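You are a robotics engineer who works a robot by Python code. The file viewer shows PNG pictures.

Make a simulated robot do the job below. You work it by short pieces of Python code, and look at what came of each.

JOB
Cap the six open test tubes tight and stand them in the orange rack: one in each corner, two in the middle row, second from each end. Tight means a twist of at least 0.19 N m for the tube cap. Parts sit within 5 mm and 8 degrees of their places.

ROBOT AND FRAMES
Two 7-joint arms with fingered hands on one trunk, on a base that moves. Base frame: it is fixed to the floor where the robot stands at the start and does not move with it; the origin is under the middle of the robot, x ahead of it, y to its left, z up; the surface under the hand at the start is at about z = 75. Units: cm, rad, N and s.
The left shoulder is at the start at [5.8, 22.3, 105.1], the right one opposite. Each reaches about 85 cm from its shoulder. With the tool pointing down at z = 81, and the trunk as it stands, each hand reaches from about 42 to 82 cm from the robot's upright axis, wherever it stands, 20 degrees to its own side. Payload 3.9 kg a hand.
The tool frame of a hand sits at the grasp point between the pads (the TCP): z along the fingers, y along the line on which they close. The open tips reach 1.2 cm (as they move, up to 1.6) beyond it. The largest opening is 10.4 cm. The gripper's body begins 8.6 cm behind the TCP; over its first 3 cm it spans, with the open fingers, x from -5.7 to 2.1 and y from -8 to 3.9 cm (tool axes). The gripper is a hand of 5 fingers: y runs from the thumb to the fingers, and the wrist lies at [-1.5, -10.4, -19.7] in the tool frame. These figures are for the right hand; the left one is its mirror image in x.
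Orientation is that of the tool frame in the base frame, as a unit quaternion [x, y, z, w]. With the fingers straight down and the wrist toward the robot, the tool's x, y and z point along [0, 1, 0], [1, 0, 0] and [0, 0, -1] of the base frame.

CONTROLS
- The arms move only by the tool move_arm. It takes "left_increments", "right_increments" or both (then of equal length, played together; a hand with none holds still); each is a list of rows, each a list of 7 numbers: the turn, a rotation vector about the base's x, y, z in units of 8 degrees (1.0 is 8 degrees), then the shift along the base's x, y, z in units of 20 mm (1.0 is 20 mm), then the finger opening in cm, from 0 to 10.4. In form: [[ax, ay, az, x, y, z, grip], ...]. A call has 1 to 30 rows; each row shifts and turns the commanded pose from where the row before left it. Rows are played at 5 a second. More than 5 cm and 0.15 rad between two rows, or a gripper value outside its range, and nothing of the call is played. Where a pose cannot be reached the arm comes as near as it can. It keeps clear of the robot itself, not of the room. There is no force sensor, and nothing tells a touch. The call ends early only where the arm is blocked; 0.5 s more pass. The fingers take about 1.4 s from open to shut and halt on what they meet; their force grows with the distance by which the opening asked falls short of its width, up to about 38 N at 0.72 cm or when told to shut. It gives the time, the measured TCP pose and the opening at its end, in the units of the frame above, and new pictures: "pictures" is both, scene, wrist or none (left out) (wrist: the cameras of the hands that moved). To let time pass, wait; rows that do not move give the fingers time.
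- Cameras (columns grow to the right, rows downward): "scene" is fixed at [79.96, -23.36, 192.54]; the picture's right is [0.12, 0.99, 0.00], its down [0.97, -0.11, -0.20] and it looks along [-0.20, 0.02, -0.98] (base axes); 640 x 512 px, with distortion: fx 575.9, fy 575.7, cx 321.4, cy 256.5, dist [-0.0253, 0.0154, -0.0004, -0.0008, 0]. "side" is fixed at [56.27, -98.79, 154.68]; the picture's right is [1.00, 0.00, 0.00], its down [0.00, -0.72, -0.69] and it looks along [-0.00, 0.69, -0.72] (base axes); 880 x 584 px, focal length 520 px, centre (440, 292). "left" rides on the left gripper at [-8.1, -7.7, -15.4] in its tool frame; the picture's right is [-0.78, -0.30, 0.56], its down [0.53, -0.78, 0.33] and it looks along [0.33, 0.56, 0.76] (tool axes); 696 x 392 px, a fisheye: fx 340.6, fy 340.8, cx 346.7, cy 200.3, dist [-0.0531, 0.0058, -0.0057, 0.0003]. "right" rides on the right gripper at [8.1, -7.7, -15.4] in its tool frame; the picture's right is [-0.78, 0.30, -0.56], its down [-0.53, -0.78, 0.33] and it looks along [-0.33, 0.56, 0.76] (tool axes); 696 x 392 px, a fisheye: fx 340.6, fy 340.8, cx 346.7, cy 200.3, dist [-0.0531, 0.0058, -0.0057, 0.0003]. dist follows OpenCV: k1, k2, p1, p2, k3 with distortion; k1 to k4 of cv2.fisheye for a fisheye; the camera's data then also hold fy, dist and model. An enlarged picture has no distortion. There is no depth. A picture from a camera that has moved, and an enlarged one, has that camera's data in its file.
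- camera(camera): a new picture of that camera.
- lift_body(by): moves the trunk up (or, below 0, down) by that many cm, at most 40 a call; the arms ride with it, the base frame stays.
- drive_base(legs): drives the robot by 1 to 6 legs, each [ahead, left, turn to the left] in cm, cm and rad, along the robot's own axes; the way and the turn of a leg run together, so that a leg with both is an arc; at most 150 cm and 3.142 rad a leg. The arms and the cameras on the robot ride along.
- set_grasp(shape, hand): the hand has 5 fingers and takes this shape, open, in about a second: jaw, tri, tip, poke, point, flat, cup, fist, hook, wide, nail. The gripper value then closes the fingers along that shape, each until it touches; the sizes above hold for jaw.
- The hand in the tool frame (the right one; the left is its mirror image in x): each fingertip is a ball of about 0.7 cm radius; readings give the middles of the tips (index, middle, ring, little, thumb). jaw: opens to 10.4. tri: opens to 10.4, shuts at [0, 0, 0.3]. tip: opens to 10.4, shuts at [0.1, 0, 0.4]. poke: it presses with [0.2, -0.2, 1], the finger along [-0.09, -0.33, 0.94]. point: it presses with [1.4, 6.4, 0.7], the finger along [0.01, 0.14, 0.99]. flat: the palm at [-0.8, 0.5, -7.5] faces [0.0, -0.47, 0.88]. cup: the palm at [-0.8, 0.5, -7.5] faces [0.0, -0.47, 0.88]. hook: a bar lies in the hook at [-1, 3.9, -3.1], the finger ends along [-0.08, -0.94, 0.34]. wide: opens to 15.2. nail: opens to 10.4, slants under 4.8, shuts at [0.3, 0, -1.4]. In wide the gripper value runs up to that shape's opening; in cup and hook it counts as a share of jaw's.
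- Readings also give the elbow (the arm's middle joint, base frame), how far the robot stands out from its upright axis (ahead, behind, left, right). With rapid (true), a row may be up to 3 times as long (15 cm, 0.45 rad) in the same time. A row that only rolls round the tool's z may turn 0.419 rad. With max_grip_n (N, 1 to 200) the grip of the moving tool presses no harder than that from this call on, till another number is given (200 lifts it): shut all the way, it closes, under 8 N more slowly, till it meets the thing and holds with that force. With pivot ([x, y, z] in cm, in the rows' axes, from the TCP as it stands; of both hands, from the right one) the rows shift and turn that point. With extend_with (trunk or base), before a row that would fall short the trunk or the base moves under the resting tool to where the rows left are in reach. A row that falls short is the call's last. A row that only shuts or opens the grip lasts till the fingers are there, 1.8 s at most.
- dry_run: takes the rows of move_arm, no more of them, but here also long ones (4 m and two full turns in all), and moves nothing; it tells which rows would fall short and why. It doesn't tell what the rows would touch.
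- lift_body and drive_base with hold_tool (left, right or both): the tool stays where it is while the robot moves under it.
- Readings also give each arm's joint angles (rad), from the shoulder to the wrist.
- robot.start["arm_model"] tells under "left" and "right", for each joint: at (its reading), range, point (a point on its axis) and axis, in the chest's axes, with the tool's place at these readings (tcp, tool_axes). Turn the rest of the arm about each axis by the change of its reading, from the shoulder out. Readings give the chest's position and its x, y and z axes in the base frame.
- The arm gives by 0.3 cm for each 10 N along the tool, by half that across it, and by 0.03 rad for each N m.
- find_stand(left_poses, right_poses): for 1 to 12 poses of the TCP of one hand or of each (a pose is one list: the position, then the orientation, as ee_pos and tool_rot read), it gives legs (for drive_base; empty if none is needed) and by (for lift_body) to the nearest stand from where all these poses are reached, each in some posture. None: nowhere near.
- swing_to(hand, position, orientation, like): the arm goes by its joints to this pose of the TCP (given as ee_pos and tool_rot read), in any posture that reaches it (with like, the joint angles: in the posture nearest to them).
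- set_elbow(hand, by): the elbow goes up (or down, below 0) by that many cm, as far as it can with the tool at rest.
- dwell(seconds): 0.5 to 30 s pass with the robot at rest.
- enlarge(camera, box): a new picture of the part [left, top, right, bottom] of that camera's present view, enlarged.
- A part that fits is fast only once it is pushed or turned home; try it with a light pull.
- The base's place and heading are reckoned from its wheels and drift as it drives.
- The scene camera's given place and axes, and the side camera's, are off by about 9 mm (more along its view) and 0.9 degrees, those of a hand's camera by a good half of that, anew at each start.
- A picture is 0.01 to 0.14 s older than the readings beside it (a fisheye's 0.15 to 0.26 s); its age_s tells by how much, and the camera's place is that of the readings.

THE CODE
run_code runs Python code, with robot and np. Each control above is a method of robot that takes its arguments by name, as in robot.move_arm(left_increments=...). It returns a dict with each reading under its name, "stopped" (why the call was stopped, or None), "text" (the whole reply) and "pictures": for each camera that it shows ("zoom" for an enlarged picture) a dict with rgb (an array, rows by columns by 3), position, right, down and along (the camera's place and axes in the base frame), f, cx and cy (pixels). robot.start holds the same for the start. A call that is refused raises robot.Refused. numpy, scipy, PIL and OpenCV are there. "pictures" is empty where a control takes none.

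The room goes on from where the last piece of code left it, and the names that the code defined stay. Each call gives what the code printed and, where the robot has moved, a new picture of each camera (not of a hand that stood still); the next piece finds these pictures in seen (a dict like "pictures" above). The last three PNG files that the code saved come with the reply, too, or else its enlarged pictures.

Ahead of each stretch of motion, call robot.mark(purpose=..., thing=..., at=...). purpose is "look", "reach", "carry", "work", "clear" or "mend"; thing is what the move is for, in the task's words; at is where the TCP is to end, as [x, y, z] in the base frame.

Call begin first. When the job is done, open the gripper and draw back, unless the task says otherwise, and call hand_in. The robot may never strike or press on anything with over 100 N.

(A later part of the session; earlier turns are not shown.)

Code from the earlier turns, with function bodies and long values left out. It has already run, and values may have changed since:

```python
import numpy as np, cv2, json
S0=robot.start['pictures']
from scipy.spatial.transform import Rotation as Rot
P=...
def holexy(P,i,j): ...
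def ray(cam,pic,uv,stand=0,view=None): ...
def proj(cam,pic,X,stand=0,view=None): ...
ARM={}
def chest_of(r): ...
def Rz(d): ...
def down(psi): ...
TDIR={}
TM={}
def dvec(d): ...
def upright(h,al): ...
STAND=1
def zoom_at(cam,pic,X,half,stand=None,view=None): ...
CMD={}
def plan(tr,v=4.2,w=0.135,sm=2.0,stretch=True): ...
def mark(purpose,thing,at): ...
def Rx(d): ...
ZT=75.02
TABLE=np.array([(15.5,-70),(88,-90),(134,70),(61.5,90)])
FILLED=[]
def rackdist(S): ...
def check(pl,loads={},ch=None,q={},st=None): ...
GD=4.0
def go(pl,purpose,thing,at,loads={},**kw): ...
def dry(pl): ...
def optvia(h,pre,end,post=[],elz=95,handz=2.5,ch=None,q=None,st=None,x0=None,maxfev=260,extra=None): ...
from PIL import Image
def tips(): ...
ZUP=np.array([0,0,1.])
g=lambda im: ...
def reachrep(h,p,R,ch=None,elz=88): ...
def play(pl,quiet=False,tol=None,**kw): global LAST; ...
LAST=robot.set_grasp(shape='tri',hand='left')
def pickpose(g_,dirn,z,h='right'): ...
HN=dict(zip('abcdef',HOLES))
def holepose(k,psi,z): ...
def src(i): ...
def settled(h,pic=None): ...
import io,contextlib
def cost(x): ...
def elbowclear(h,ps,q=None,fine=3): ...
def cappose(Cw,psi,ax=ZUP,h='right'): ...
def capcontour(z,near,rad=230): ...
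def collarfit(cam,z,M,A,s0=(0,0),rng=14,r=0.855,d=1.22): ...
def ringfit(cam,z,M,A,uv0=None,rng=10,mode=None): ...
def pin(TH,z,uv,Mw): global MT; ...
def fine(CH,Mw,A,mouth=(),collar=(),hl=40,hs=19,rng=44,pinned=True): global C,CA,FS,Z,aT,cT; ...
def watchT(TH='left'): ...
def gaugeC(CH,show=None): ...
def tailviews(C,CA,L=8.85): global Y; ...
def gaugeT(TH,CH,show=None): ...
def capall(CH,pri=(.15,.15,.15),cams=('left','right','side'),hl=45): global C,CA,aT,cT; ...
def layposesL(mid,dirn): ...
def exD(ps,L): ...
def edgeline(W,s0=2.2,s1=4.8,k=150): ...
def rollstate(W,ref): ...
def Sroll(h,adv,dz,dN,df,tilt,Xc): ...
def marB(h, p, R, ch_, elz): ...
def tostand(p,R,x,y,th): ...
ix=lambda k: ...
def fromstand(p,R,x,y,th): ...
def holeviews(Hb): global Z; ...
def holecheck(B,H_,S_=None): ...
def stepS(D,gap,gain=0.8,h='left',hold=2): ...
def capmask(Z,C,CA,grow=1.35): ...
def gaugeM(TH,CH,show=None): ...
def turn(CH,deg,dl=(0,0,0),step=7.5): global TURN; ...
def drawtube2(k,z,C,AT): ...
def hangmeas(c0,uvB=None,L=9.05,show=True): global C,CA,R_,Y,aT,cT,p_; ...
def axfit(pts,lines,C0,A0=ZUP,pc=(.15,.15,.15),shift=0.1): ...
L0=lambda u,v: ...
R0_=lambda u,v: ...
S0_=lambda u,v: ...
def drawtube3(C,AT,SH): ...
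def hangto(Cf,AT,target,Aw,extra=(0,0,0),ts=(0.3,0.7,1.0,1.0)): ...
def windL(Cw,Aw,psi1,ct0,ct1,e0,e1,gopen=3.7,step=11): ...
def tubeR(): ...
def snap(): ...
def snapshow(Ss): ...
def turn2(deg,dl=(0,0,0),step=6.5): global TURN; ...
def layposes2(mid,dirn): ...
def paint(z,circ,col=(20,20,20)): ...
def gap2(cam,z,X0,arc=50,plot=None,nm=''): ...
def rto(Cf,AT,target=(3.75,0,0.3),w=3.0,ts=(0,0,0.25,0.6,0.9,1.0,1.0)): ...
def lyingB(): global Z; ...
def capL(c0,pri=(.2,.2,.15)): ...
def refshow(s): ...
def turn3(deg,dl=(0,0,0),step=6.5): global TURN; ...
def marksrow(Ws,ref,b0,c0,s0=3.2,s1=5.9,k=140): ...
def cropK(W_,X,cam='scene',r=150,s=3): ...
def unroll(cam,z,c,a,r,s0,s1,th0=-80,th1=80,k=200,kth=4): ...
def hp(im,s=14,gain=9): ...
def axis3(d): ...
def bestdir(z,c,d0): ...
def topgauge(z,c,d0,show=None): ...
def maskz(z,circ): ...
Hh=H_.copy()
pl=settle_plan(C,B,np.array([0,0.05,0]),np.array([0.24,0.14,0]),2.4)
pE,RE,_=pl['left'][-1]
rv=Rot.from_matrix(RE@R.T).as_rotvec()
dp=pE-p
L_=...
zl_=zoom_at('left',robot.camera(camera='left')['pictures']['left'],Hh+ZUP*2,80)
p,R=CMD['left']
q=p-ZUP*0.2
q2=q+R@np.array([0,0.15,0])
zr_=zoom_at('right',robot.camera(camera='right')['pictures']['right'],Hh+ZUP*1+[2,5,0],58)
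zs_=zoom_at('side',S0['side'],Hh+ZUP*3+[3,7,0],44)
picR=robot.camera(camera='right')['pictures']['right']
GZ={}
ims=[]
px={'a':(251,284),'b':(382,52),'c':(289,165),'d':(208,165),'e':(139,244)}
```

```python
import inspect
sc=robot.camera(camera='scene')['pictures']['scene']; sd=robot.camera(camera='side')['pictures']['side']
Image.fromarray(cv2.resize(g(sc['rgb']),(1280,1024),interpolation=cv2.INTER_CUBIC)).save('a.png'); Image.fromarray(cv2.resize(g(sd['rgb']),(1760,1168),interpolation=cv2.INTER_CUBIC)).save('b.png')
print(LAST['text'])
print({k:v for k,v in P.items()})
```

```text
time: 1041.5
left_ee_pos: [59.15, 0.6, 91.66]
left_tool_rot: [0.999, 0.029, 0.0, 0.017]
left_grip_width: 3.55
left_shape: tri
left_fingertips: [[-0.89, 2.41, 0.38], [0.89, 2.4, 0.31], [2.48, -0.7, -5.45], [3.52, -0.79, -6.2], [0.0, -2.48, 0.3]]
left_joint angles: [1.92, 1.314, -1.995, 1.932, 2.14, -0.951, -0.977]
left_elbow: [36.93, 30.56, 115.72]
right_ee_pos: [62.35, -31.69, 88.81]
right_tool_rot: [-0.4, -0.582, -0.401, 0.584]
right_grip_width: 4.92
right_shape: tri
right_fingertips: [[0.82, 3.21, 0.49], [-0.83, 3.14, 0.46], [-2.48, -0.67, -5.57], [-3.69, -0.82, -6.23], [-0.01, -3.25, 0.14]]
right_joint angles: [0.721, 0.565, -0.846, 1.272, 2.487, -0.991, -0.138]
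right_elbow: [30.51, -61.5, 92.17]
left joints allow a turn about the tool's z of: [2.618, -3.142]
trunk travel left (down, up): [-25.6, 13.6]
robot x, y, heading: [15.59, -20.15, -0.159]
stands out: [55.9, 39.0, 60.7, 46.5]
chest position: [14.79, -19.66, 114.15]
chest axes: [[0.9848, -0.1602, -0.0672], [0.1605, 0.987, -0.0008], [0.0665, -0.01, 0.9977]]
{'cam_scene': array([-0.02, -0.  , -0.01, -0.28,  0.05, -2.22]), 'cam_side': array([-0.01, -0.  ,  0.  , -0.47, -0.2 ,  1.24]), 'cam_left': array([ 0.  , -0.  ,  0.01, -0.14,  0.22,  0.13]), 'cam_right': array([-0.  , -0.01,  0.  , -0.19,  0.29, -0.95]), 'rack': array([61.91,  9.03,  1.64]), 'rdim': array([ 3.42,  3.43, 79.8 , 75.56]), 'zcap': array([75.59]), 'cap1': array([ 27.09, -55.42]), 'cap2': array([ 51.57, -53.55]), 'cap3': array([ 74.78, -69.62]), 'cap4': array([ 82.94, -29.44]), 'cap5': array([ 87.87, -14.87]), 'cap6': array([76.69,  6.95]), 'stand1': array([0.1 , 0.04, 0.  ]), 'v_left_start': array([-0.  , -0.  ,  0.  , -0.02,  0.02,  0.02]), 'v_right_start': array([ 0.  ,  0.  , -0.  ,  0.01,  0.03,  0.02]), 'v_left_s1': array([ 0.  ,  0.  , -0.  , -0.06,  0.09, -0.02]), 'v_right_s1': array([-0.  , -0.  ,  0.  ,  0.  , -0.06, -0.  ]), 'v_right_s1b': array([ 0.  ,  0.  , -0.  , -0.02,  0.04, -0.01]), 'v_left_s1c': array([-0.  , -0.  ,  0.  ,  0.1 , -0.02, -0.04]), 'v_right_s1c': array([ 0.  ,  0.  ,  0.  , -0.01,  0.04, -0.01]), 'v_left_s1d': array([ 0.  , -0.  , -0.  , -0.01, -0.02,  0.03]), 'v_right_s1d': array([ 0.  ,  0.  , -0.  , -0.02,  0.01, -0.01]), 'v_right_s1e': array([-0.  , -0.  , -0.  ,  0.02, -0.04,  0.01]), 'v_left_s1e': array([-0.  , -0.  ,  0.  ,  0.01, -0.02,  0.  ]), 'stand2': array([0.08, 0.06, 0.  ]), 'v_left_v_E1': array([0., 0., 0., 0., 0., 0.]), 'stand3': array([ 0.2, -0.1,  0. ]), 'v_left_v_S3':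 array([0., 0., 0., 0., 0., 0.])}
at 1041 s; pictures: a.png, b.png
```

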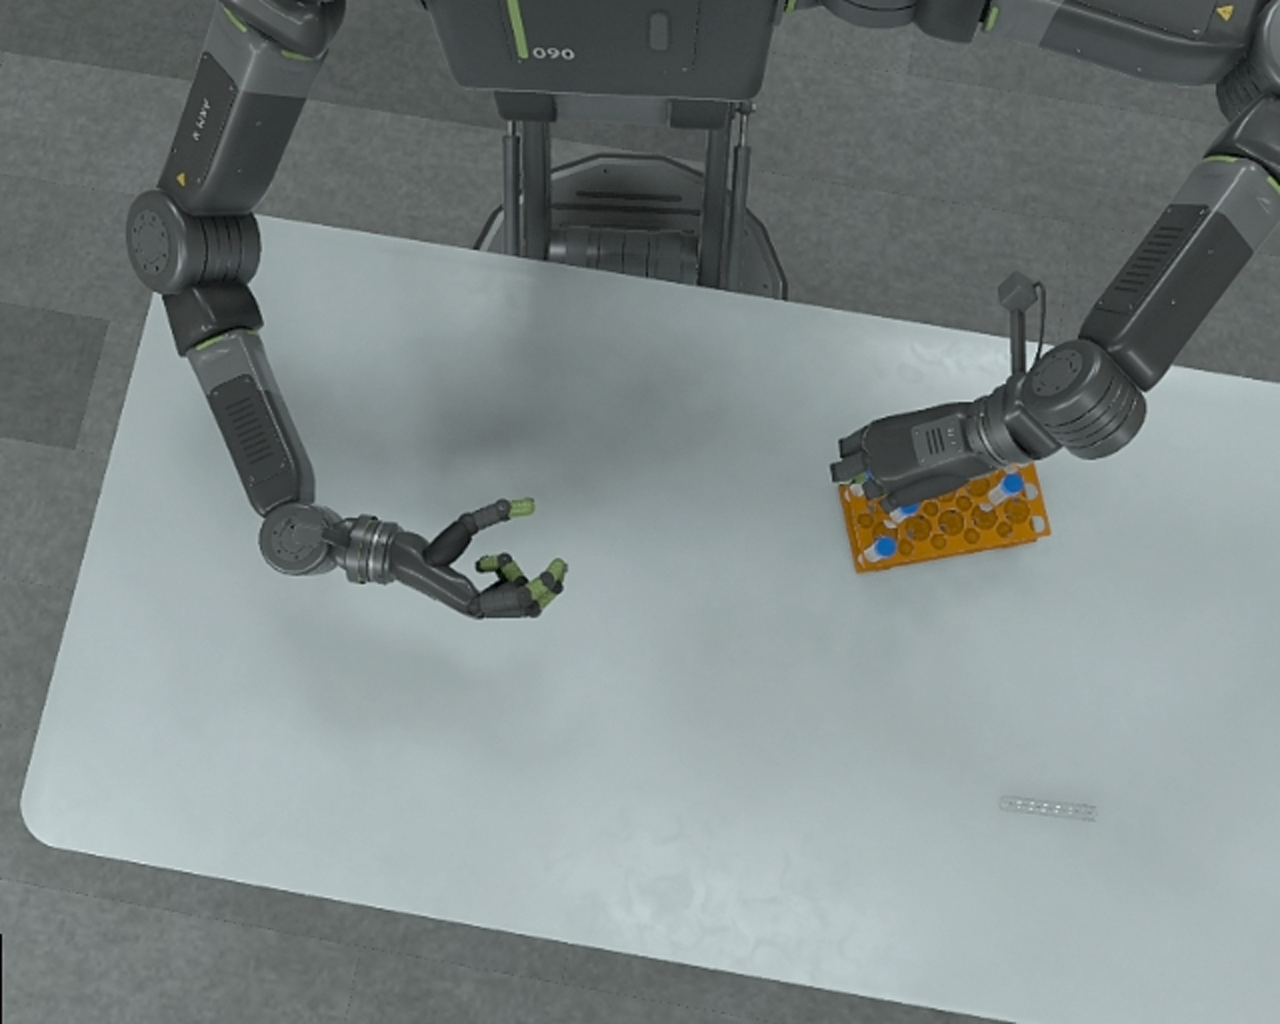

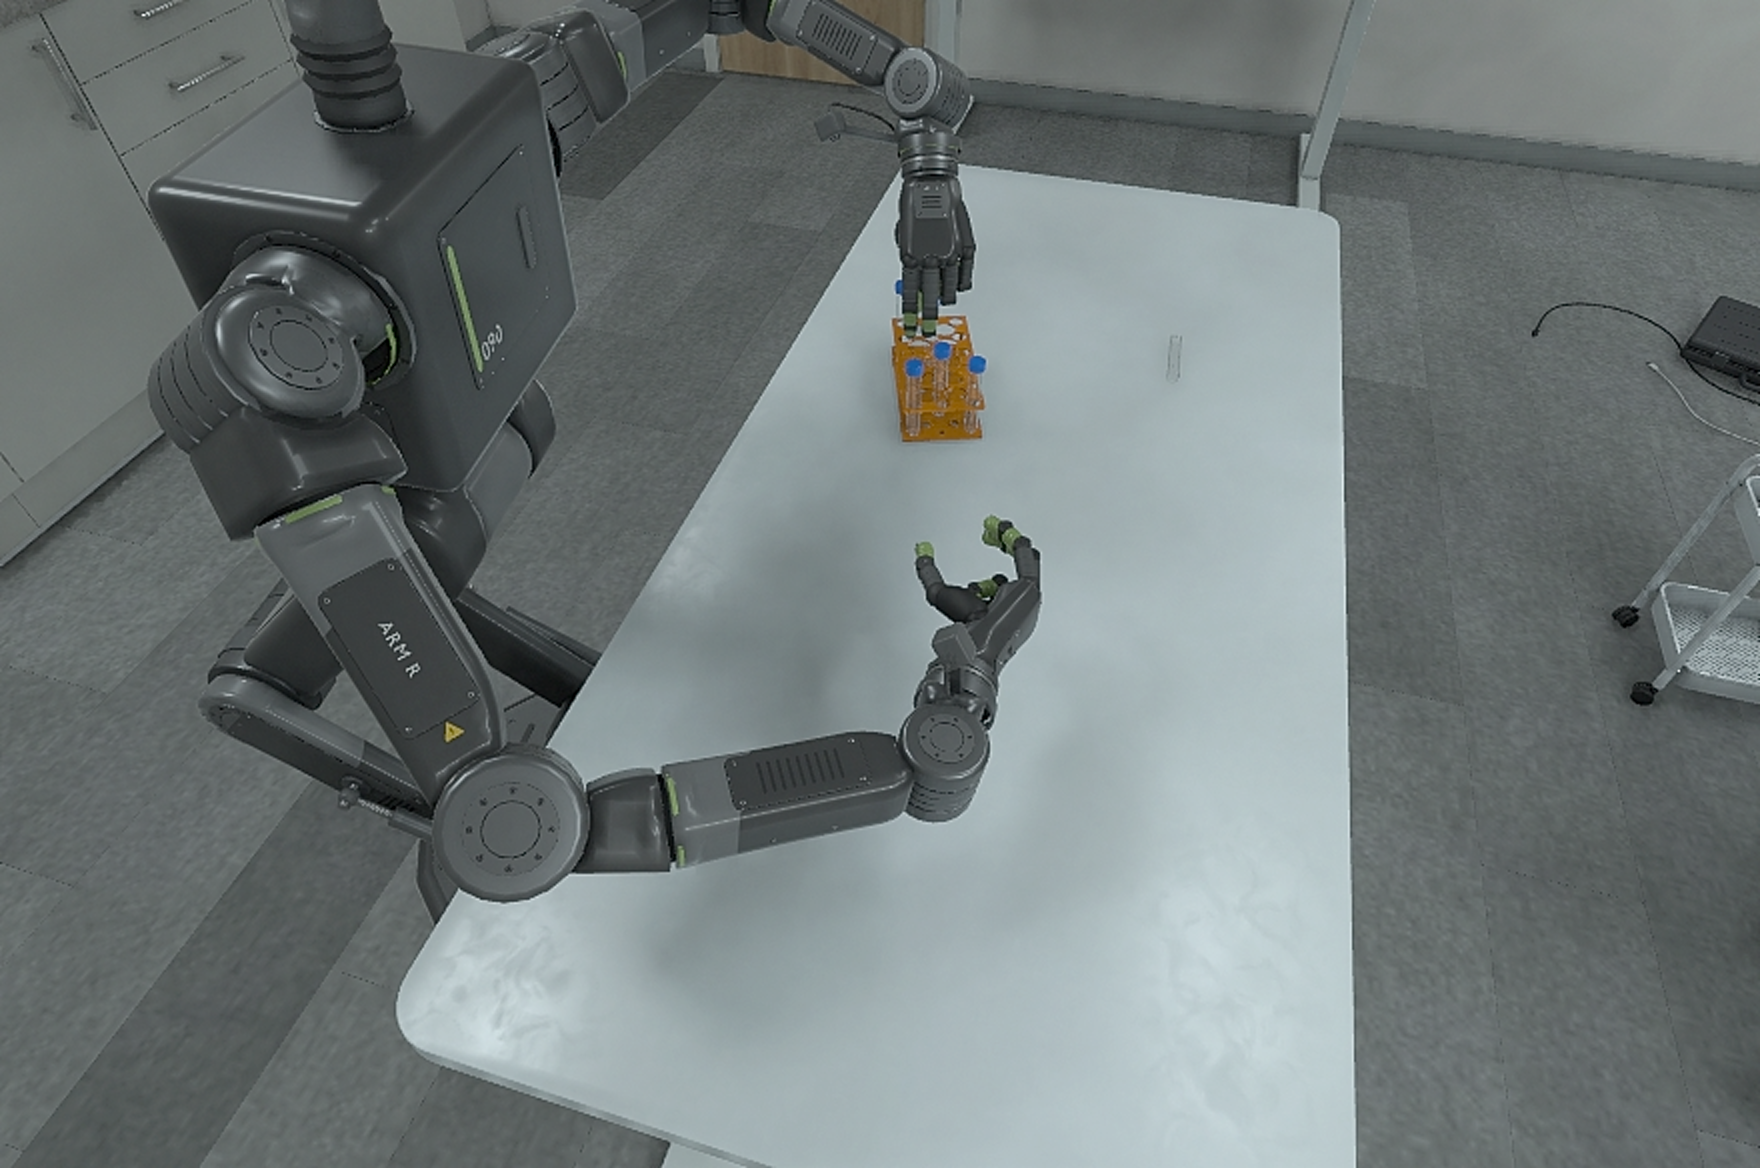

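```python
def blobs(rgb,thr=28):
    a=rgb.astype(int); m=((a[...,2]-a[...,0]>thr)&(a[...,2]-a[...,1]>thr*0.45)).astype(np.uint8)
    n,lab,st,ce=cv2.connectedComponentsWithStats(m); return [(ce[i].round(0),st[i,4]) for i in range(1,n) if st[i,4]>=6]
for cam,(w,h) in(('scene',(640,512)),('side',(880,584)),('left',(696,392)),('right',(696,392))):
    nx,ny=(4,4) if cam in('scene','side') else (3,2)
    for i in range(nx):
        for j in range(ny):
            box=[int(i*w/nx),int(j*h/ny),int((i+1)*w/nx),int((j+1)*h/ny)]
            try: z=robot.enlarge(camera=cam,box=box)['pictures']['zoom']
            except Exception as e: print(cam,box,e); continue
            b=blobs(z['rgb'])
            if b: print(cam,box,z['rgb'].shape,[(tuple(c),int(a)) for c,a in b][:8])
for zz in(1.0,5,10,15,20,25,30):
    r=robot.find_stand(right_poses=[[20,-90,zz]+list(Rot.from_matrix(down(0)).as_quat())]); print(zz,r['text'][:200])
Image.fromarray(np.vstack([g(robot.camera(camera=k)['pictures'][k]['rgb']) for k in('left','right')])).save('a.png')
```

```text
scene [320, 128, 480, 256] (512, 640, 3) [((np.float64(454.0), np.float64(440.0)), 161), ((np.float64(536.0), np.float64(504.0)), 507)]
scene [320, 256, 480, 384] (512, 640, 3) [((np.float64(531.0), np.float64(3.0)), 192), ((np.float64(488.0), np.float64(70.0)), 1507)]
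scene [480, 128, 640, 256] (512, 640, 3) [((np.float64(102.0), np.float64(455.0)), 1529)]
side [440, 0, 660, 146] (584, 880, 3) [((np.float64(37.0), np.float64(571.0)), 378)]
side [440, 146, 660, 292] (584, 880, 3) [((np.float64(38.0), np.float64(3.0)), 89), ((np.float64(118.0), np.float64(19.0)), 67), ((np.float64(124.0), np.float64(116.0)), 1090), ((np.float64(195.0), np.float64(145.0)), 1144), ((np.float64(68.0), np.float64(151.0)), 1112)]
left [0, 0, 232, 196] (696, 696, 3) [((np.float64(684.0), np.float64(182.0)), 16), ((np.float64(610.0), np.float64(297.0)), 85), ((np.float64(566.0), np.float64(370.0)), 1488)]
left [232, 196, 464, 392] (696, 696, 3) [((np.float64(492.0), np.float64(258.0)), 4992), ((np.float64(432.0), np.float64(425.0)), 5415)]
left [464, 196, 696, 392] (696, 696, 3) [((np.float64(64.0), np.float64(80.0)), 741), ((np.float64(41.0), np.float64(144.0)), 783), ((np.float64(116.0), np.float64(347.0)), 2025), ((np.float64(223.0), np.float64(446.0)), 3862)]
right [0, 196, 232, 392] (696, 696, 3) [((np.float64(638.0), np.float64(26.0)), 163), ((np.float64(622.0), np.float64(46.0)), 154), ((np.float64(609.0), np.float64(46.0)), 109), ((np.float64(597.0), np.float64(59.0)), 86), ((np.float64(615.0), np.float64(66.0)), 161)]
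right [232, 0, 464, 196] (696, 696, 3) [((np.float64(217.0), np.float64(691.0)), 196)]
right [232, 196, 464, 392] (696, 696, 3) [((np.float64(213.0), np.float64(116.0)), 869), ((np.float64(171.0), np.float64(167.0)), 854), ((np.float64(134.0), np.float64(167.0)), 598), ((np.float64(103.0), np.float64(203.0)), 530), ((np.float64(153.0), np.float64(221.0)), 939)]
1.0 legs: None
by: None
5 legs: None
by: None
10 legs: None
by: None
15 legs: [[-15.0, -45.0, 0.0]]
by: -20.0
20 legs: [[-15.0, -45.0, 0.0]]
by: -20.0
25 legs: [[-15.0, -30.0, 0.0]]
by: -20.0
30 legs: [[-15.0, -22.5, 0.0]]
by: -20.0
at 1041 s; pictures: scene, side, a.png
```

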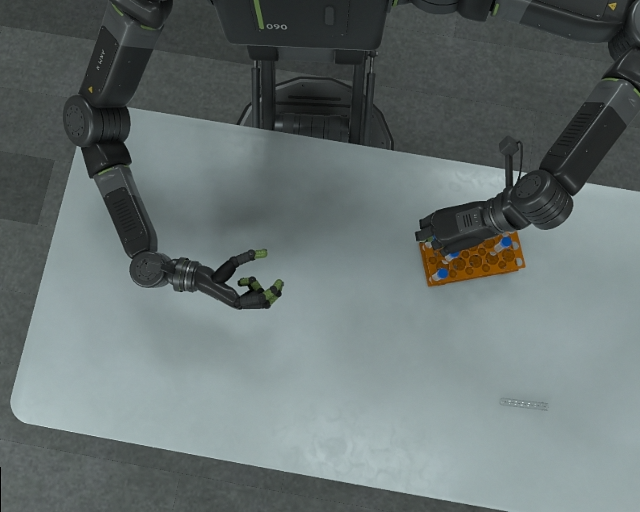

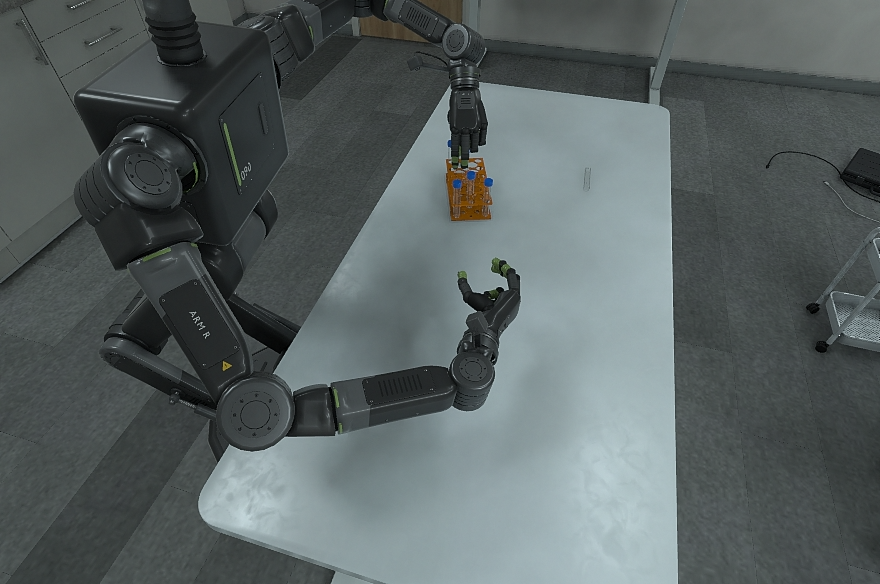

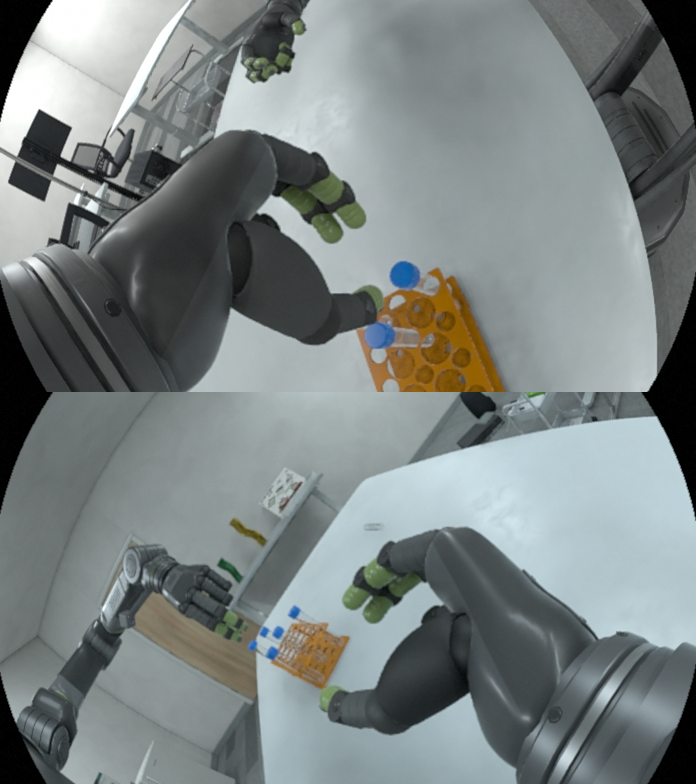

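```python
z=robot.enlarge(camera='left',box=[140,60,232,152])['pictures']['zoom']; Image.fromarray(g(z['rgb'])).save('a.png')
A=ARM['right']; pt=np.array(A['pt']); print(pt.round(1), np.linalg.norm(pt[3]-pt[1]),np.linalg.norm(pt[5]-pt[3]))
for zz in(2,5,8,11):
    for tilt in(0,15,28,40):
        res=[]
        for psi in(0,90,180,-90):
            R=down(psi)@Rx(tilt); R2=down(psi)@Rx(-tilt)
            for RR in((R,R2) if tilt else (R,)):
                r=robot.find_stand(right_poses=[[20,-90,zz]+list(Rot.from_matrix(RR).as_quat())]); res.append(r.get('by'))
        print(zz,tilt,res)
```

```text
[[  3.8 -15.2   0.1]
 [  3.8 -22.2   0.1]
 [  2.  -31.2   3.5]
 [ -0.8 -52.1  12.8]
 [  6.5 -46.6  16.6]
 [ 20.5 -32.4  21.6]
 [ 24.5 -32.4  17.8]] 32.825730761096544 30.301811827017872
2 0 [None, None, None, None]
2 15 [None, None, None, None, None, None, None, None]
2 28 [None, None, None, None, None, None, None, None]
2 40 [None, None, None, None, None, None, None, None]
5 0 [None, None, None, None]
5 15 [None, None, None, None, None, None, None, None]
5 28 [None, None, None, None, None, None, None, None]
5 40 [None, None, None, None, None, None, None, None]
8 0 [None, None, None, None]
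8 15 [None, None, None, None, None, None, None, None]
8 28 [None, None, None, None, None, None, None, None]
8 40 [None, None, None, None, None, None, None, None]
11 0 [-20.0, None, None, -20.0]
11 15 [-20.0, None, -20.0, None, -20.0, None, -20.0, None]
11 28 [-20.0, None, -20.0, None, -20.0, None, -20.0, None]
11 40 [-20.0, None, -20.0, None, -20.0, None, -20.0, None]
at 1041 s; pictures: scene, side, a.png
```

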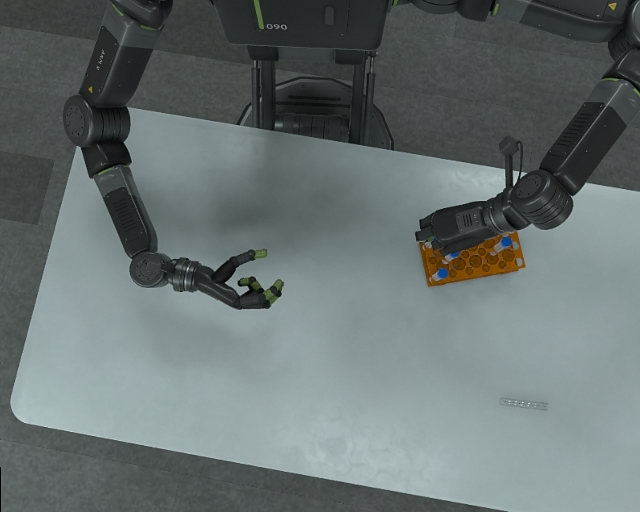

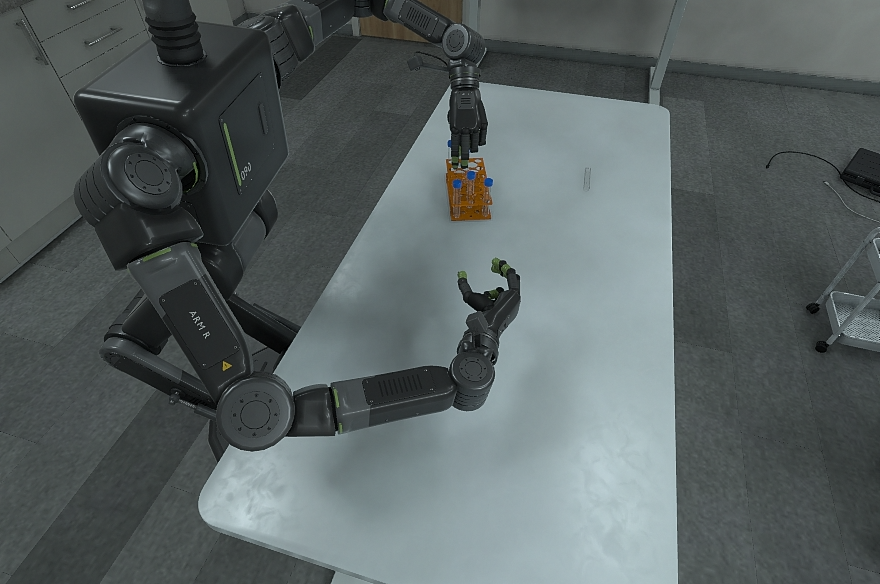

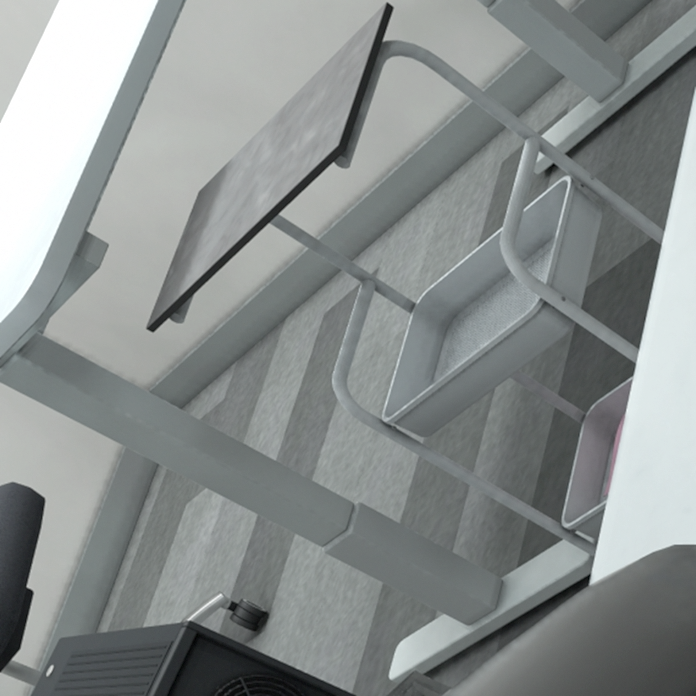

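```python
z=robot.enlarge(camera='left',box=[0,0,232,196])['pictures']['zoom']; im=g(z['rgb']).copy(); print(blobs(z['rgb']))
for c,a in blobs(z['rgb']): cv2.circle(im,(int(c[0]),int(c[1])),40,(255,0,0),1)
Image.fromarray(im).save('a.png')
```

```text
[(array([684., 182.]), np.int32(15)), (array([610., 298.]), np.int32(73)), (array([566., 370.]), np.int32(1387))]
at 1041 s; pictures: a.png
```

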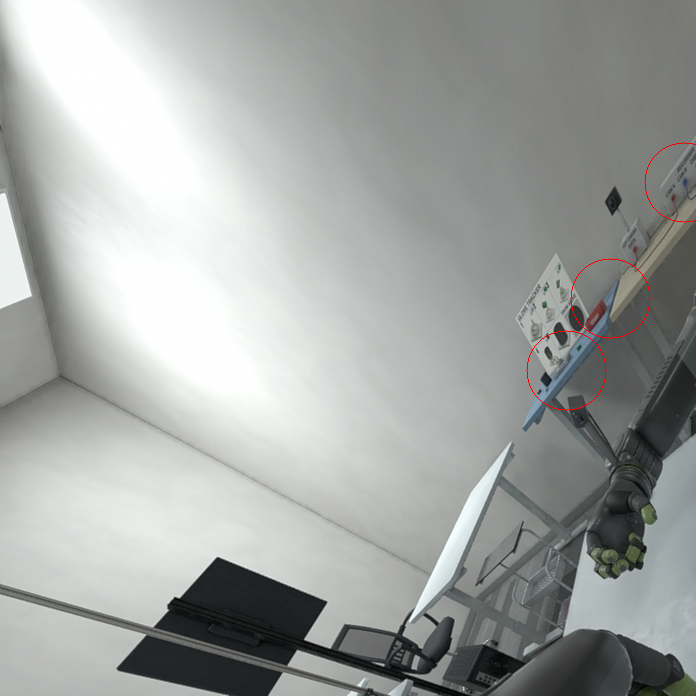

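```python
b0=np.array(LAST['robot x, y, heading']); ch0=chest_of(LAST)
def moved(b):
    Q=Rz(b[2]-np.degrees(b0[2])); t=np.array([b[0],b[1],0])-Q@np.array([b0[0],b0[1],0]); return Q,t
def chest_at(b,dz=0):
    Q,t=moved(b); return (Q@ch0[0]+t+ZUP*dz,Q@ch0[1])
pgF,RgF=pickpose(TM['F']-GD*dvec(TDIR['F']),TDIR['F'],76.3); print(pgF)
for b in((22,11,10),(24,18,10),(24.5,16,0),(27,24,0),(26,22,10),(29,30,-5)):
    c_=chest_at(b); print('== stand',b,'edge',round(36.4-0.962*b[0]+0.272*b[1],1))
    print(' pick',reachrep('right',pgF,RgF,c_,elz=95))
    for ps in(-70,-55,-40,-20):
        print(' hole',ps,reachrep('left',*holepose('f',ps,85.0),c_,elz=95))
    for zz in(98,):
        Wn=np.array([b[0],b[1],zz])+Rz(b[2])@[46,1,0]
        print(' W',Wn,'R',reachrep('right',Wn,upright('right',b[2]+115),c_,elz=95)); print('   L',reachrep('left',Wn+ZUP*6.5,down(b[2]-85),c_,elz=95))
```

```text
] [01 m 0.25 q [ 1.33 -0.15 -1.55  0.29 -2.34  0.93 -1.99] el [ 58.   2. 104.]]
 hole -70  [00 m 0.73 q [ 1.02  0.46 -1.06  1.78  1.24 -1.23 -0.29] el [44. 51. 97.]] [01 m 0.24 q [ 1.98  0.34 -2.33  1.78 -0.97  0.28  2.67] el [ 49.  48. 123.]]
 hole -55  [00 m 0.63 q [ 0.99  0.47 -1.07  1.88  1.02 -1.23  0.06] el [43. 51. 97.]] [01 m 0.38 q [ 1.88  0.42 -2.18  1.88 -1.85  0.42 -2.62] el [ 48.  51. 120.]]
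 hole -40  [00 m 0.55 q [ 0.98  0.46 -1.1   1.96  0.81 -1.29  0.4 ] el [43. 51. 96.]] [01 m 0.55 q [ 1.45  0.54 -1.65  1.96 -2.2   0.95 -2.43] el [ 46.  54. 108.]]
 hole -20  [00 m 0.50 q [ 0.98  0.41 -1.16  2.02  0.58 -1.47  0.81] el [44. 49. 96.]] [01 m 0.50 q [ 1.68  0.43 -1.93  2.02 -2.36  1.02 -1.77] el [ 49.  51. 114.]]
 W [67.13 19.97 98.  ] R  [00 m 0.50 q [ 1.57  0.72 -2.05  1.66 -2.36 -0.63 -0.99] el [ 58. -25. 111.]] [01 m 0.66 q [ 1.42  0.76 -1.82  1.66  0.51  0.54  2.35] el [ 56. -27. 108.]]
   L  [00 m 0.88 q [ 1.81  0.53 -1.49  1.63  1.97 -1.13 -0.4 ] el [ 47.  53. 119.]] [01 m 0.51 q [ 2.22  0.45 -2.06  1.63 -0.66  0.81  2.46] el [ 44.  51. 130.]] [10 m -0.05 q [-1.19  2.61  1.46  1.63  2.12 -1.01 -0.46] el [ 46.  53. 123.]] [11 m -0.05 q [-1.19  2.61  1.46  1.63 -1.03  1.01  2.68] el [ 46.  53. 123.]]
== stand (24, 18, 10) edge 18.2
 pick  [00 m 0.64 q [ 1.3   0.24 -1.53  0.9   0.67 -1.09  1.33] el [ 62.  -4. 103.]] [01 m 0.62 q [ 1.45  0.22 -1.88  0.9  -2.22  0.98 -1.68] el [ 63.  -3. 107.]]
 hole -70  [00 m 0.71 q [ 1.05  0.32 -1.16  1.8   1.12 -1.22 -0.11] el [48. 54. 97.]] [01 m 0.11 q [ 2.1   0.04 -2.45  1.8  -0.56  0.07  2.53] el [ 53.  46. 127.]]
 hole -55  [00 m 0.62 q [ 1.03  0.32 -1.18  1.89  0.9  -1.26  0.24] el [48. 54. 96.]] [01 m 0.58 q [ 1.73  0.31 -1.98  1.89 -2.04  0.63 -2.43] el [ 53.  55. 116.]]
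 hole -40  [00 m 0.56 q [ 1.02  0.3  -1.22  1.95  0.7  -1.35  0.57] el [48. 53. 96.]] [01 m 0.56 q [ 1.45  0.35 -1.68  1.95 -2.29  1.04 -2.23] el [ 52.  55. 108.]]
 hole -20  [00 m 0.53 q [ 1.16  0.26 -1.41  1.98  0.58 -1.47  1.09] el [50. 52. 99.]] [01 m 0.53 q [ 1.8   0.17 -2.03  1.98 -2.33  1.03 -1.51] el [ 54.  50. 118.]]
 W [69.13 26.97 98.  ] R  [00 m 0.50 q [ 1.57  0.72 -2.05  1.66 -2.36 -0.63 -0.99] el [ 60. -18. 111.]] [01 m 0.66 q [ 1.42  0.76 -1.82  1.66  0.51  0.54  2.35] el [ 58. -20. 108.]]
   L  [00 m 0.88 q [ 1.81  0.53 -1.49  1.63  1.97 -1.13 -0.4 ] el [ 49.  60. 119.]] [01 m 0.51 q [ 2.22  0.45 -2.06  1.63 -0.66  0.81  2.46] el [ 46.  58. 130.]] [10 m -0.05 q [-1.19  2.61  1.46  1.63  2.12 -1.01 -0.46] el [ 48.  60. 123.]] [11 m -0.05 q [-1.19  2.61  1.46  1.63 -1.03  1.01  2.68] el [ 48.  60. 123.]]
== stand (24.5, 16, 0) edge 17.2
 pick  [00 m 0.23 q [ 1.32 -0.17 -1.58  0.45  0.77 -0.94  1.15] el [ 58.   2. 104.]] [01 m 0.23 q [ 1.32 -0.17 -1.58  0.45 -2.37  0.94 -1.99] el [ 58.   2. 104.]]
 hole -70  [00 m 0.52 q [ 0.93  0.56 -1.03  2.    1.08 -1.25 -0.03] el [50. 55. 96.]] [01 m 0.27 q [ 1.91  0.51 -2.22  2.   -1.84  0.39 -2.73] el [ 56.  53. 121.]]
 hole -55  [00 m 0.43 q [ 0.92  0.56 -1.06  2.08  0.87 -1.29  0.31] el [50. 55. 96.]] [01 m 0.43 q [ 1.34  0.65 -1.55  2.08 -2.19  0.98 -2.57] el [ 54.  57. 106.]]
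 hole -40  [00 m 0.38 q [ 0.92  0.53 -1.1   2.14  0.67 -1.4   0.64] el [50. 54. 95.]] [01 m 0.38 q [ 0.92  0.53 -1.1   2.14 -2.47  1.4  -2.5 ] el [50. 54. 95.]]
 hole -20  [00 m 0.35 q [ 0.94  0.45 -1.18  2.16  0.48 -1.62  1.02] el [51. 51. 95.]] [01 m 0.35 q [ 1.35  0.52 -1.61  2.16 -2.5   1.41 -1.78] el [ 56.  53. 106.]]
 W [70.5 17.  98. ] R  [00 m 0.50 q [ 1.57  0.72 -2.05  1.66 -2.36 -0.63 -0.99] el [ 53. -26. 111.]] [01 m 0.66 q [ 1.42  0.76 -1.82  1.66  0.51  0.54  2.35] el [ 52. -27. 108.]]
   L  [00 m 0.88 q [ 1.81  0.53 -1.49  1.63  1.97 -1.13 -0.4 ] el [ 56.  54. 119.]] [01 m 0.51 q [ 2.22  0.45 -2.06  1.63 -0.66  0.81  2.46] el [ 53.  52. 130.]] [10 m -0.05 q [-1.19  2.61  1.46  1.63  2.12 -1.01 -0.46] el [ 56.  53. 123.]] [11 m -0.05 q [-1.19  2.61  1.46  1.63 -1.03  1.01  2.68] el [ 56.  53. 123.]]
== stand (27, 24, 0) edge 17.0
 pick  [00 m 0.60 q [ 1.3   0.2  -1.56  0.98  0.67 -1.06  1.28] el [ 61.  -2. 103.]] [01 m 0.58 q [ 1.45  0.17 -1.9   0.98 -2.24  0.94 -1.72] el [ 62.  -2. 107.]]
 hole -70  [00 m 0.55 q [ 1.    0.36 -1.18  1.96  0.94 -1.26  0.18] el [56. 57. 96.]] [01 m 0.51 q [ 1.74  0.35 -1.99  1.96 -2.03  0.61 -2.49] el [ 61.  56. 116.]]
 hole -55  [00 m 0.48 q [ 0.99  0.35 -1.21  2.03  0.74 -1.35  0.51] el [56. 56. 96.]] [01 m 0.48 q [ 1.14  0.38 -1.37  2.03 -2.35  1.24 -2.52] el [58. 57. 99.]]
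 hole -40  [00 m 0.44 q [ 0.99  0.3  -1.26  2.07  0.57 -1.48  0.81] el [56. 55. 95.]] [01 m 0.44 q [ 1.45  0.34 -1.7   2.07 -2.42  1.2  -1.95] el [ 61.  56. 108.]]
 hole -20  [00 m 0.45 q [ 1.38  0.24 -1.65  2.06  0.64 -1.52  1.5 ] el [ 61.  53. 105.]] [01 m 0.45 q [ 1.59  0.2  -1.85  2.06 -2.41  1.37 -1.46] el [ 62.  51. 112.]]
 W [73. 25. 98.] R  [00 m 0.50 q [ 1.57  0.72 -2.05  1.66 -2.36 -0.63 -0.99] el [ 56. -18. 111.]] [01 m 0.66 q [ 1.42  0.76 -1.82  1.66  0.51  0.54  2.35] el [ 54. -19. 108.]]
   L  [00 m 0.88 q [ 1.81  0.53 -1.49  1.63  1.97 -1.13 -0.4 ] el [ 59.  62. 119.]] [01 m 0.51 q [ 2.22  0.45 -2.06  1.63 -0.66  0.81  2.46] el [ 56.  60. 130.]] [10 m -0.05 q [-1.19  2.61  1.46  1.63  2.12 -1.01 -0.46] el [ 58.  61. 123.]] [11 m -0.05 q [-1.19  2.61  1.46  1.63 -1.03  1.01  2.68] el [ 58.  61. 123.]]
== stand (26, 22, 10) edge 17.4
 pick  [00 m 0.80 q [ 1.32  0.4  -1.61  1.13  0.69 -1.11  1.42] el [ 63.  -5. 104.]] [01 m 0.58 q [ 1.51  0.36 -1.98  1.13 -2.24  0.97 -1.57] el [ 65.  -3. 109.]]
 hole -70  [00 m 0.69 q [ 1.39  0.29 -1.59  1.82  1.21 -0.91  0.18] el [ 54.  58. 106.]] [01 m 0.31 q [ 1.96  0.09 -2.23  1.82 -1.7   0.28 -2.69] el [ 56.  52. 123.]]
 hole -55  [00 m 0.61 q [ 1.04  0.23 -1.24  1.9   0.83 -1.28  0.35] el [51. 55. 96.]] [01 m 0.61 q [ 1.59  0.25 -1.83  1.9  -2.14  0.81 -2.38] el [ 56.  57. 112.]]
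 hole -40  [00 m 0.56 q [ 1.03  0.2  -1.28  1.95  0.64 -1.4   0.67] el [51. 54. 96.]] [01 m 0.56 q [ 1.66  0.19 -1.9   1.95 -2.3   0.93 -1.94] el [ 56.  55. 114.]]
 hole -20  [00 m 0.55 q [ 1.31  0.15 -1.59  1.96  0.63 -1.45  1.3 ] el [ 55.  53. 103.]] [01 m 0.49 q [ 1.66  0.09 -1.89  1.96 -2.36  1.2  -1.55] el [ 57.  52. 114.]]
 W [71.13 30.97 98.  ] R  [00 m 0.50 q [ 1.57  0.72 -2.05  1.66 -2.36 -0.63 -0.99] el [ 62. -14. 111.]] [01 m 0.66 q [ 1.42  0.76 -1.82  1.66  0.51  0.54  2.35] el [ 60. -16. 108.]]
   L  [00 m 0.88 q [ 1.81  0.53 -1.49  1.63  1.97 -1.13 -0.4 ] el [ 51.  64. 119.]] [01 m 0.51 q [ 2.22  0.45 -2.06  1.63 -0.66  0.81  2.46] el [ 48.  62. 130.]] [10 m -0.05 q [-1.19  2.61  1.46  1.63  2.12 -1.01 -0.46] el [ 50.  64. 123.]] [11 m -0.05 q [-1.19  2.61  1.46  1.63 -1.03  1.01  2.68] el [ 50.  64. 123.]]
== stand (29, 30, -5) edge 16.7
 pick  [00 m 0.66 q [ 1.29  0.26 -1.55  1.08  0.67 -1.04  1.23] el [ 60.  -1. 103.]] [01 m 0.60 q [ 1.46  0.24 -1.9   1.08 -2.27  0.91 -1.76] el [ 61.  -1. 108.]]
 hole -70  [00 m 0.55 q [ 1.02  0.28 -1.23  1.97  0.83 -1.29  0.35] el [61. 57. 96.]] [01 m 0.55 q [ 1.53  0.32 -1.76  1.97 -2.17  0.88 -2.42] el [ 66.  58. 110.]]
 hole -55  [00 m 0.50 q [ 1.01  0.25 -1.27  2.02  0.64 -1.41  0.67] el [61. 56. 96.]] [01 m 0.50 q [ 1.45  0.29 -1.7   2.02 -2.36  1.11 -2.11] el [ 66.  57. 108.]]
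 hole -40  [00 m 0.48 q [ 1.16  0.22 -1.45  2.03  0.57 -1.49  1.09] el [63. 55. 99.]] [01 m 0.48 q [ 1.66  0.17 -1.91  2.03 -2.38  1.15 -1.62] el [ 67.  53. 114.]]
 hole -20  [00 m 0.49 q [ 1.52  0.09 -1.78  2.    0.73 -1.51  1.74] el [ 66.  51. 110.]] [01 m 0.48 q [ 1.59  0.08 -1.84  2.   -2.38  1.46 -1.34] el [ 67.  50. 112.]]
 W [74.91 26.99 98.  ] R  [00 m 0.50 q [ 1.57  0.72 -2.05  1.66 -2.36 -0.63 -0.99] el [ 54. -14. 111.]] [01 m 0.66 q [ 1.42  0.76 -1.82  1.66  0.51  0.54  2.35] el [ 52. -15. 108.]]
   L  [00 m 0.88 q [ 1.81  0.53 -1.49  1.63  1.97 -1.13 -0.4 ] el [ 64.  65. 119.]] [01 m 0.51 q [ 2.22  0.45 -2.06  1.63 -0.66  0.81  2.46] el [ 61.  63. 130.]] [10 m -0.05 q [-1.19  2.61  1.46  1.63  2.12 -1.01 -0.46] el [ 63.  65. 123.]] [11 m -0.05 q [-1.19  2.61  1.46  1.63 -1.03  1.01  2.68] el [ 63.  65. 123.]]
at 1041 s; pictures: none, as the robot has not moved
```

```python
zs=robot.enlarge(camera='side',box=[60,150,400,490])['pictures']['zoom']; zc=robot.enlarge(camera='scene',box=[220,0,420,200])['pictures']['zoom']
Image.fromarray(g(zs['rgb'])).save('a.png'); Image.fromarray(g(zc['rgb'])).save('b.png'); print(zs['rgb'].shape,zc['rgb'].shape,TABLE)
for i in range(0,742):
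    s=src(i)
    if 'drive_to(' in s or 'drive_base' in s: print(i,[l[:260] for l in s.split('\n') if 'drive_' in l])
```

```text
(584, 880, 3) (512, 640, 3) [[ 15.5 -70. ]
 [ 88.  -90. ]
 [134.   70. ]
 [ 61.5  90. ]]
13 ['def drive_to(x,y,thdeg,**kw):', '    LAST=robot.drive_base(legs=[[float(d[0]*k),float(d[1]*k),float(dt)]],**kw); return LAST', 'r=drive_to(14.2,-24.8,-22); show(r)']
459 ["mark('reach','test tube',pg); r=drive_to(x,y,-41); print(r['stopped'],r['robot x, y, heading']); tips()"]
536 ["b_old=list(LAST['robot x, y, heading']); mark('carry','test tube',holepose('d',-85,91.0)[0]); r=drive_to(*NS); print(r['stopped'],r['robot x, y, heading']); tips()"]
at 1041 s; pictures: a.png, b.png
```

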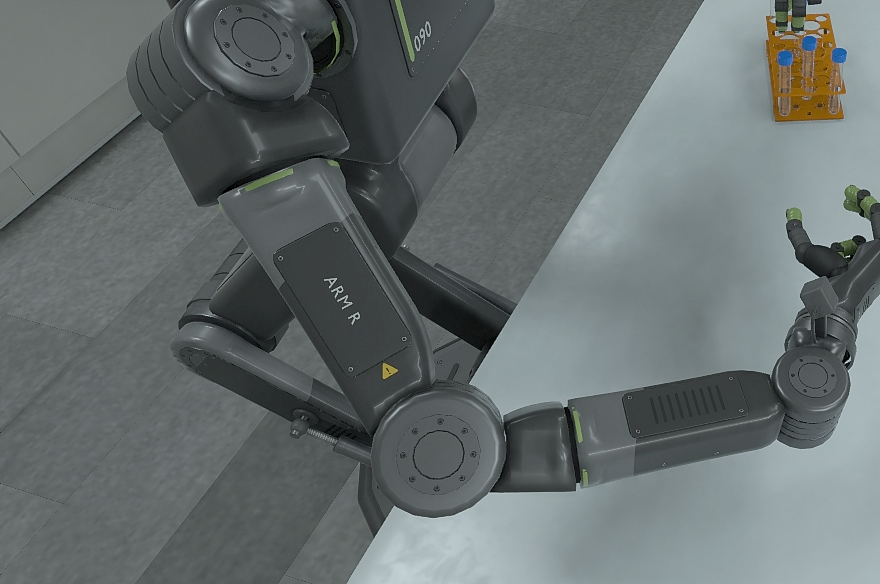

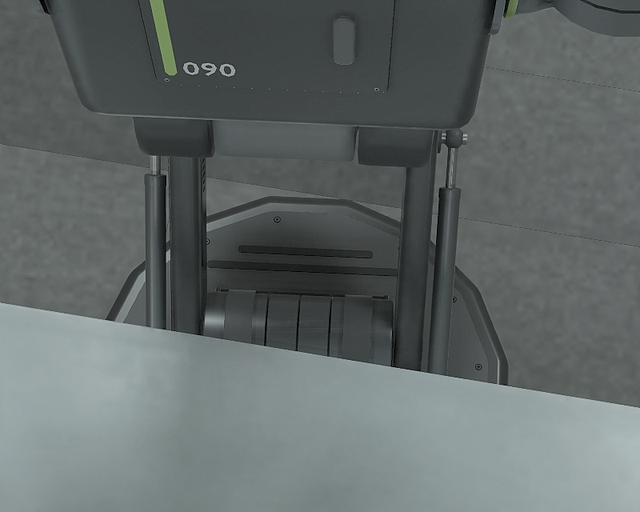

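```python
NS=(25.6,21.5,9.0); Qn,tn=moved(NS); chN=chest_at(NS)
def back(p,R): return Qn.T@(p-tn),Qn.T@R
Wn=np.array([NS[0],NS[1],98.0])+Rz(NS[2])@[46,1,0]; print('W',Wn)
pr1,Rr1=back(pgF+ZUP*6,RgF); pl1,Rl1=back(Wn+Rz(NS[2])@[0,9,0]+ZUP*9,down(NS[2]-90))
p,R=CMD['right']
wr=optvia('right',[],(pr1,Rr1,3.6),elz=90,maxfev=120,extra=lambda ps,L:6*max(0,L[-1][0][5]+0.3)+0.2*max(0,101-L[-1][1][2])+0.1*max(0,L[-1][1][2]-110))
pl_,Rl_=CMD['left']
pl=plan({'right':wr,'left':[(pl_+ZUP*5,Rl_,3.4,2),(pl1,Rl1,3.6)]},sm=2); Bs=check(pl); d=dry(pl); print(len(pl['left']))
# sweep of the drive
for t in np.linspace(0,1,7):
    b=(b0[0]+(NS[0]-b0[0])*t+1.8*4*t*(1-t),b0[1]+(NS[1]-b0[1])*t,np.degrees(b0[2])+(NS[2]-np.degrees(b0[2]))*t); Q,tt=moved(b); o=[]
    for h in('left','right'):
        S=np.vstack(Bs[h][-1]).copy(); S[:,:3]=S[:,:3]@Q.T+tt; o.append((round(rackdist(S),1),round((S[:,2]-S[:,3]).min()-ZT,1)))
    print(np.round(b,1),o)
```

```text
W [70.88 29.68 98.  ]
right via [ 0.04 -0.02 -0.01 -0.01  0.04  0.04] cost 0.01
left: arm-table 30.9 hand-table 14.9 rack 4.7(row 0) joint margin 0.52(j5) maxdq 0.07 ikerr 0.000 end q [ 2.08  0.71 -1.8   1.62  2.34 -1.13 -0.77] elbow [ 49.  18. 125.]
right: arm-table 8.0 hand-table 6.1 rack 29.3(row 0) joint margin 0.38(j5) maxdq 0.17 ikerr 0.000 end q [ 1.5   0.39 -1.74  1.18  0.86 -1.14  1.43] elbow [ 44. -58. 110.]
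left-right clearance [25.3 25.7 26.9 28.7 30.6 31.9 32.4 32.5 31.  27.6 24.3 21.1 18.5 16.7 16.1 15.6 15.2]
rows 16 | every row is in reach
17
[ 15.6 -20.2  -9.1] [(np.float64(25.1), np.float64(30.8)), (np.float64(34.6), np.float64(6.1))]
[ 18.3 -13.2  -6.1] [(np.float64(21.1), np.float64(30.8)), (np.float64(27.0), np.float64(6.1))]
[20.5 -6.3 -3.1] [(np.float64(20.4), np.float64(30.8)), (np.float64(21.3), np.float64(6.1))]
[22.4  0.7 -0.1] [(np.float64(21.1), np.float64(30.8)), (np.float64(17.7), np.float64(6.1))]
[23.9  7.6  3. ] [(np.float64(21.4), np.float64(30.8)), (np.float64(15.5), np.float64(6.1))]
[24.9 14.6  6. ] [(np.float64(24.3), np.float64(30.8)), (np.float64(15.6), np.float64(6.1))]
[25.6 21.5  9. ] [(np.float64(28.8), np.float64(30.8)), (np.float64(16.5), np.float64(6.1))]
at 1041 s; pictures: scene, side
```

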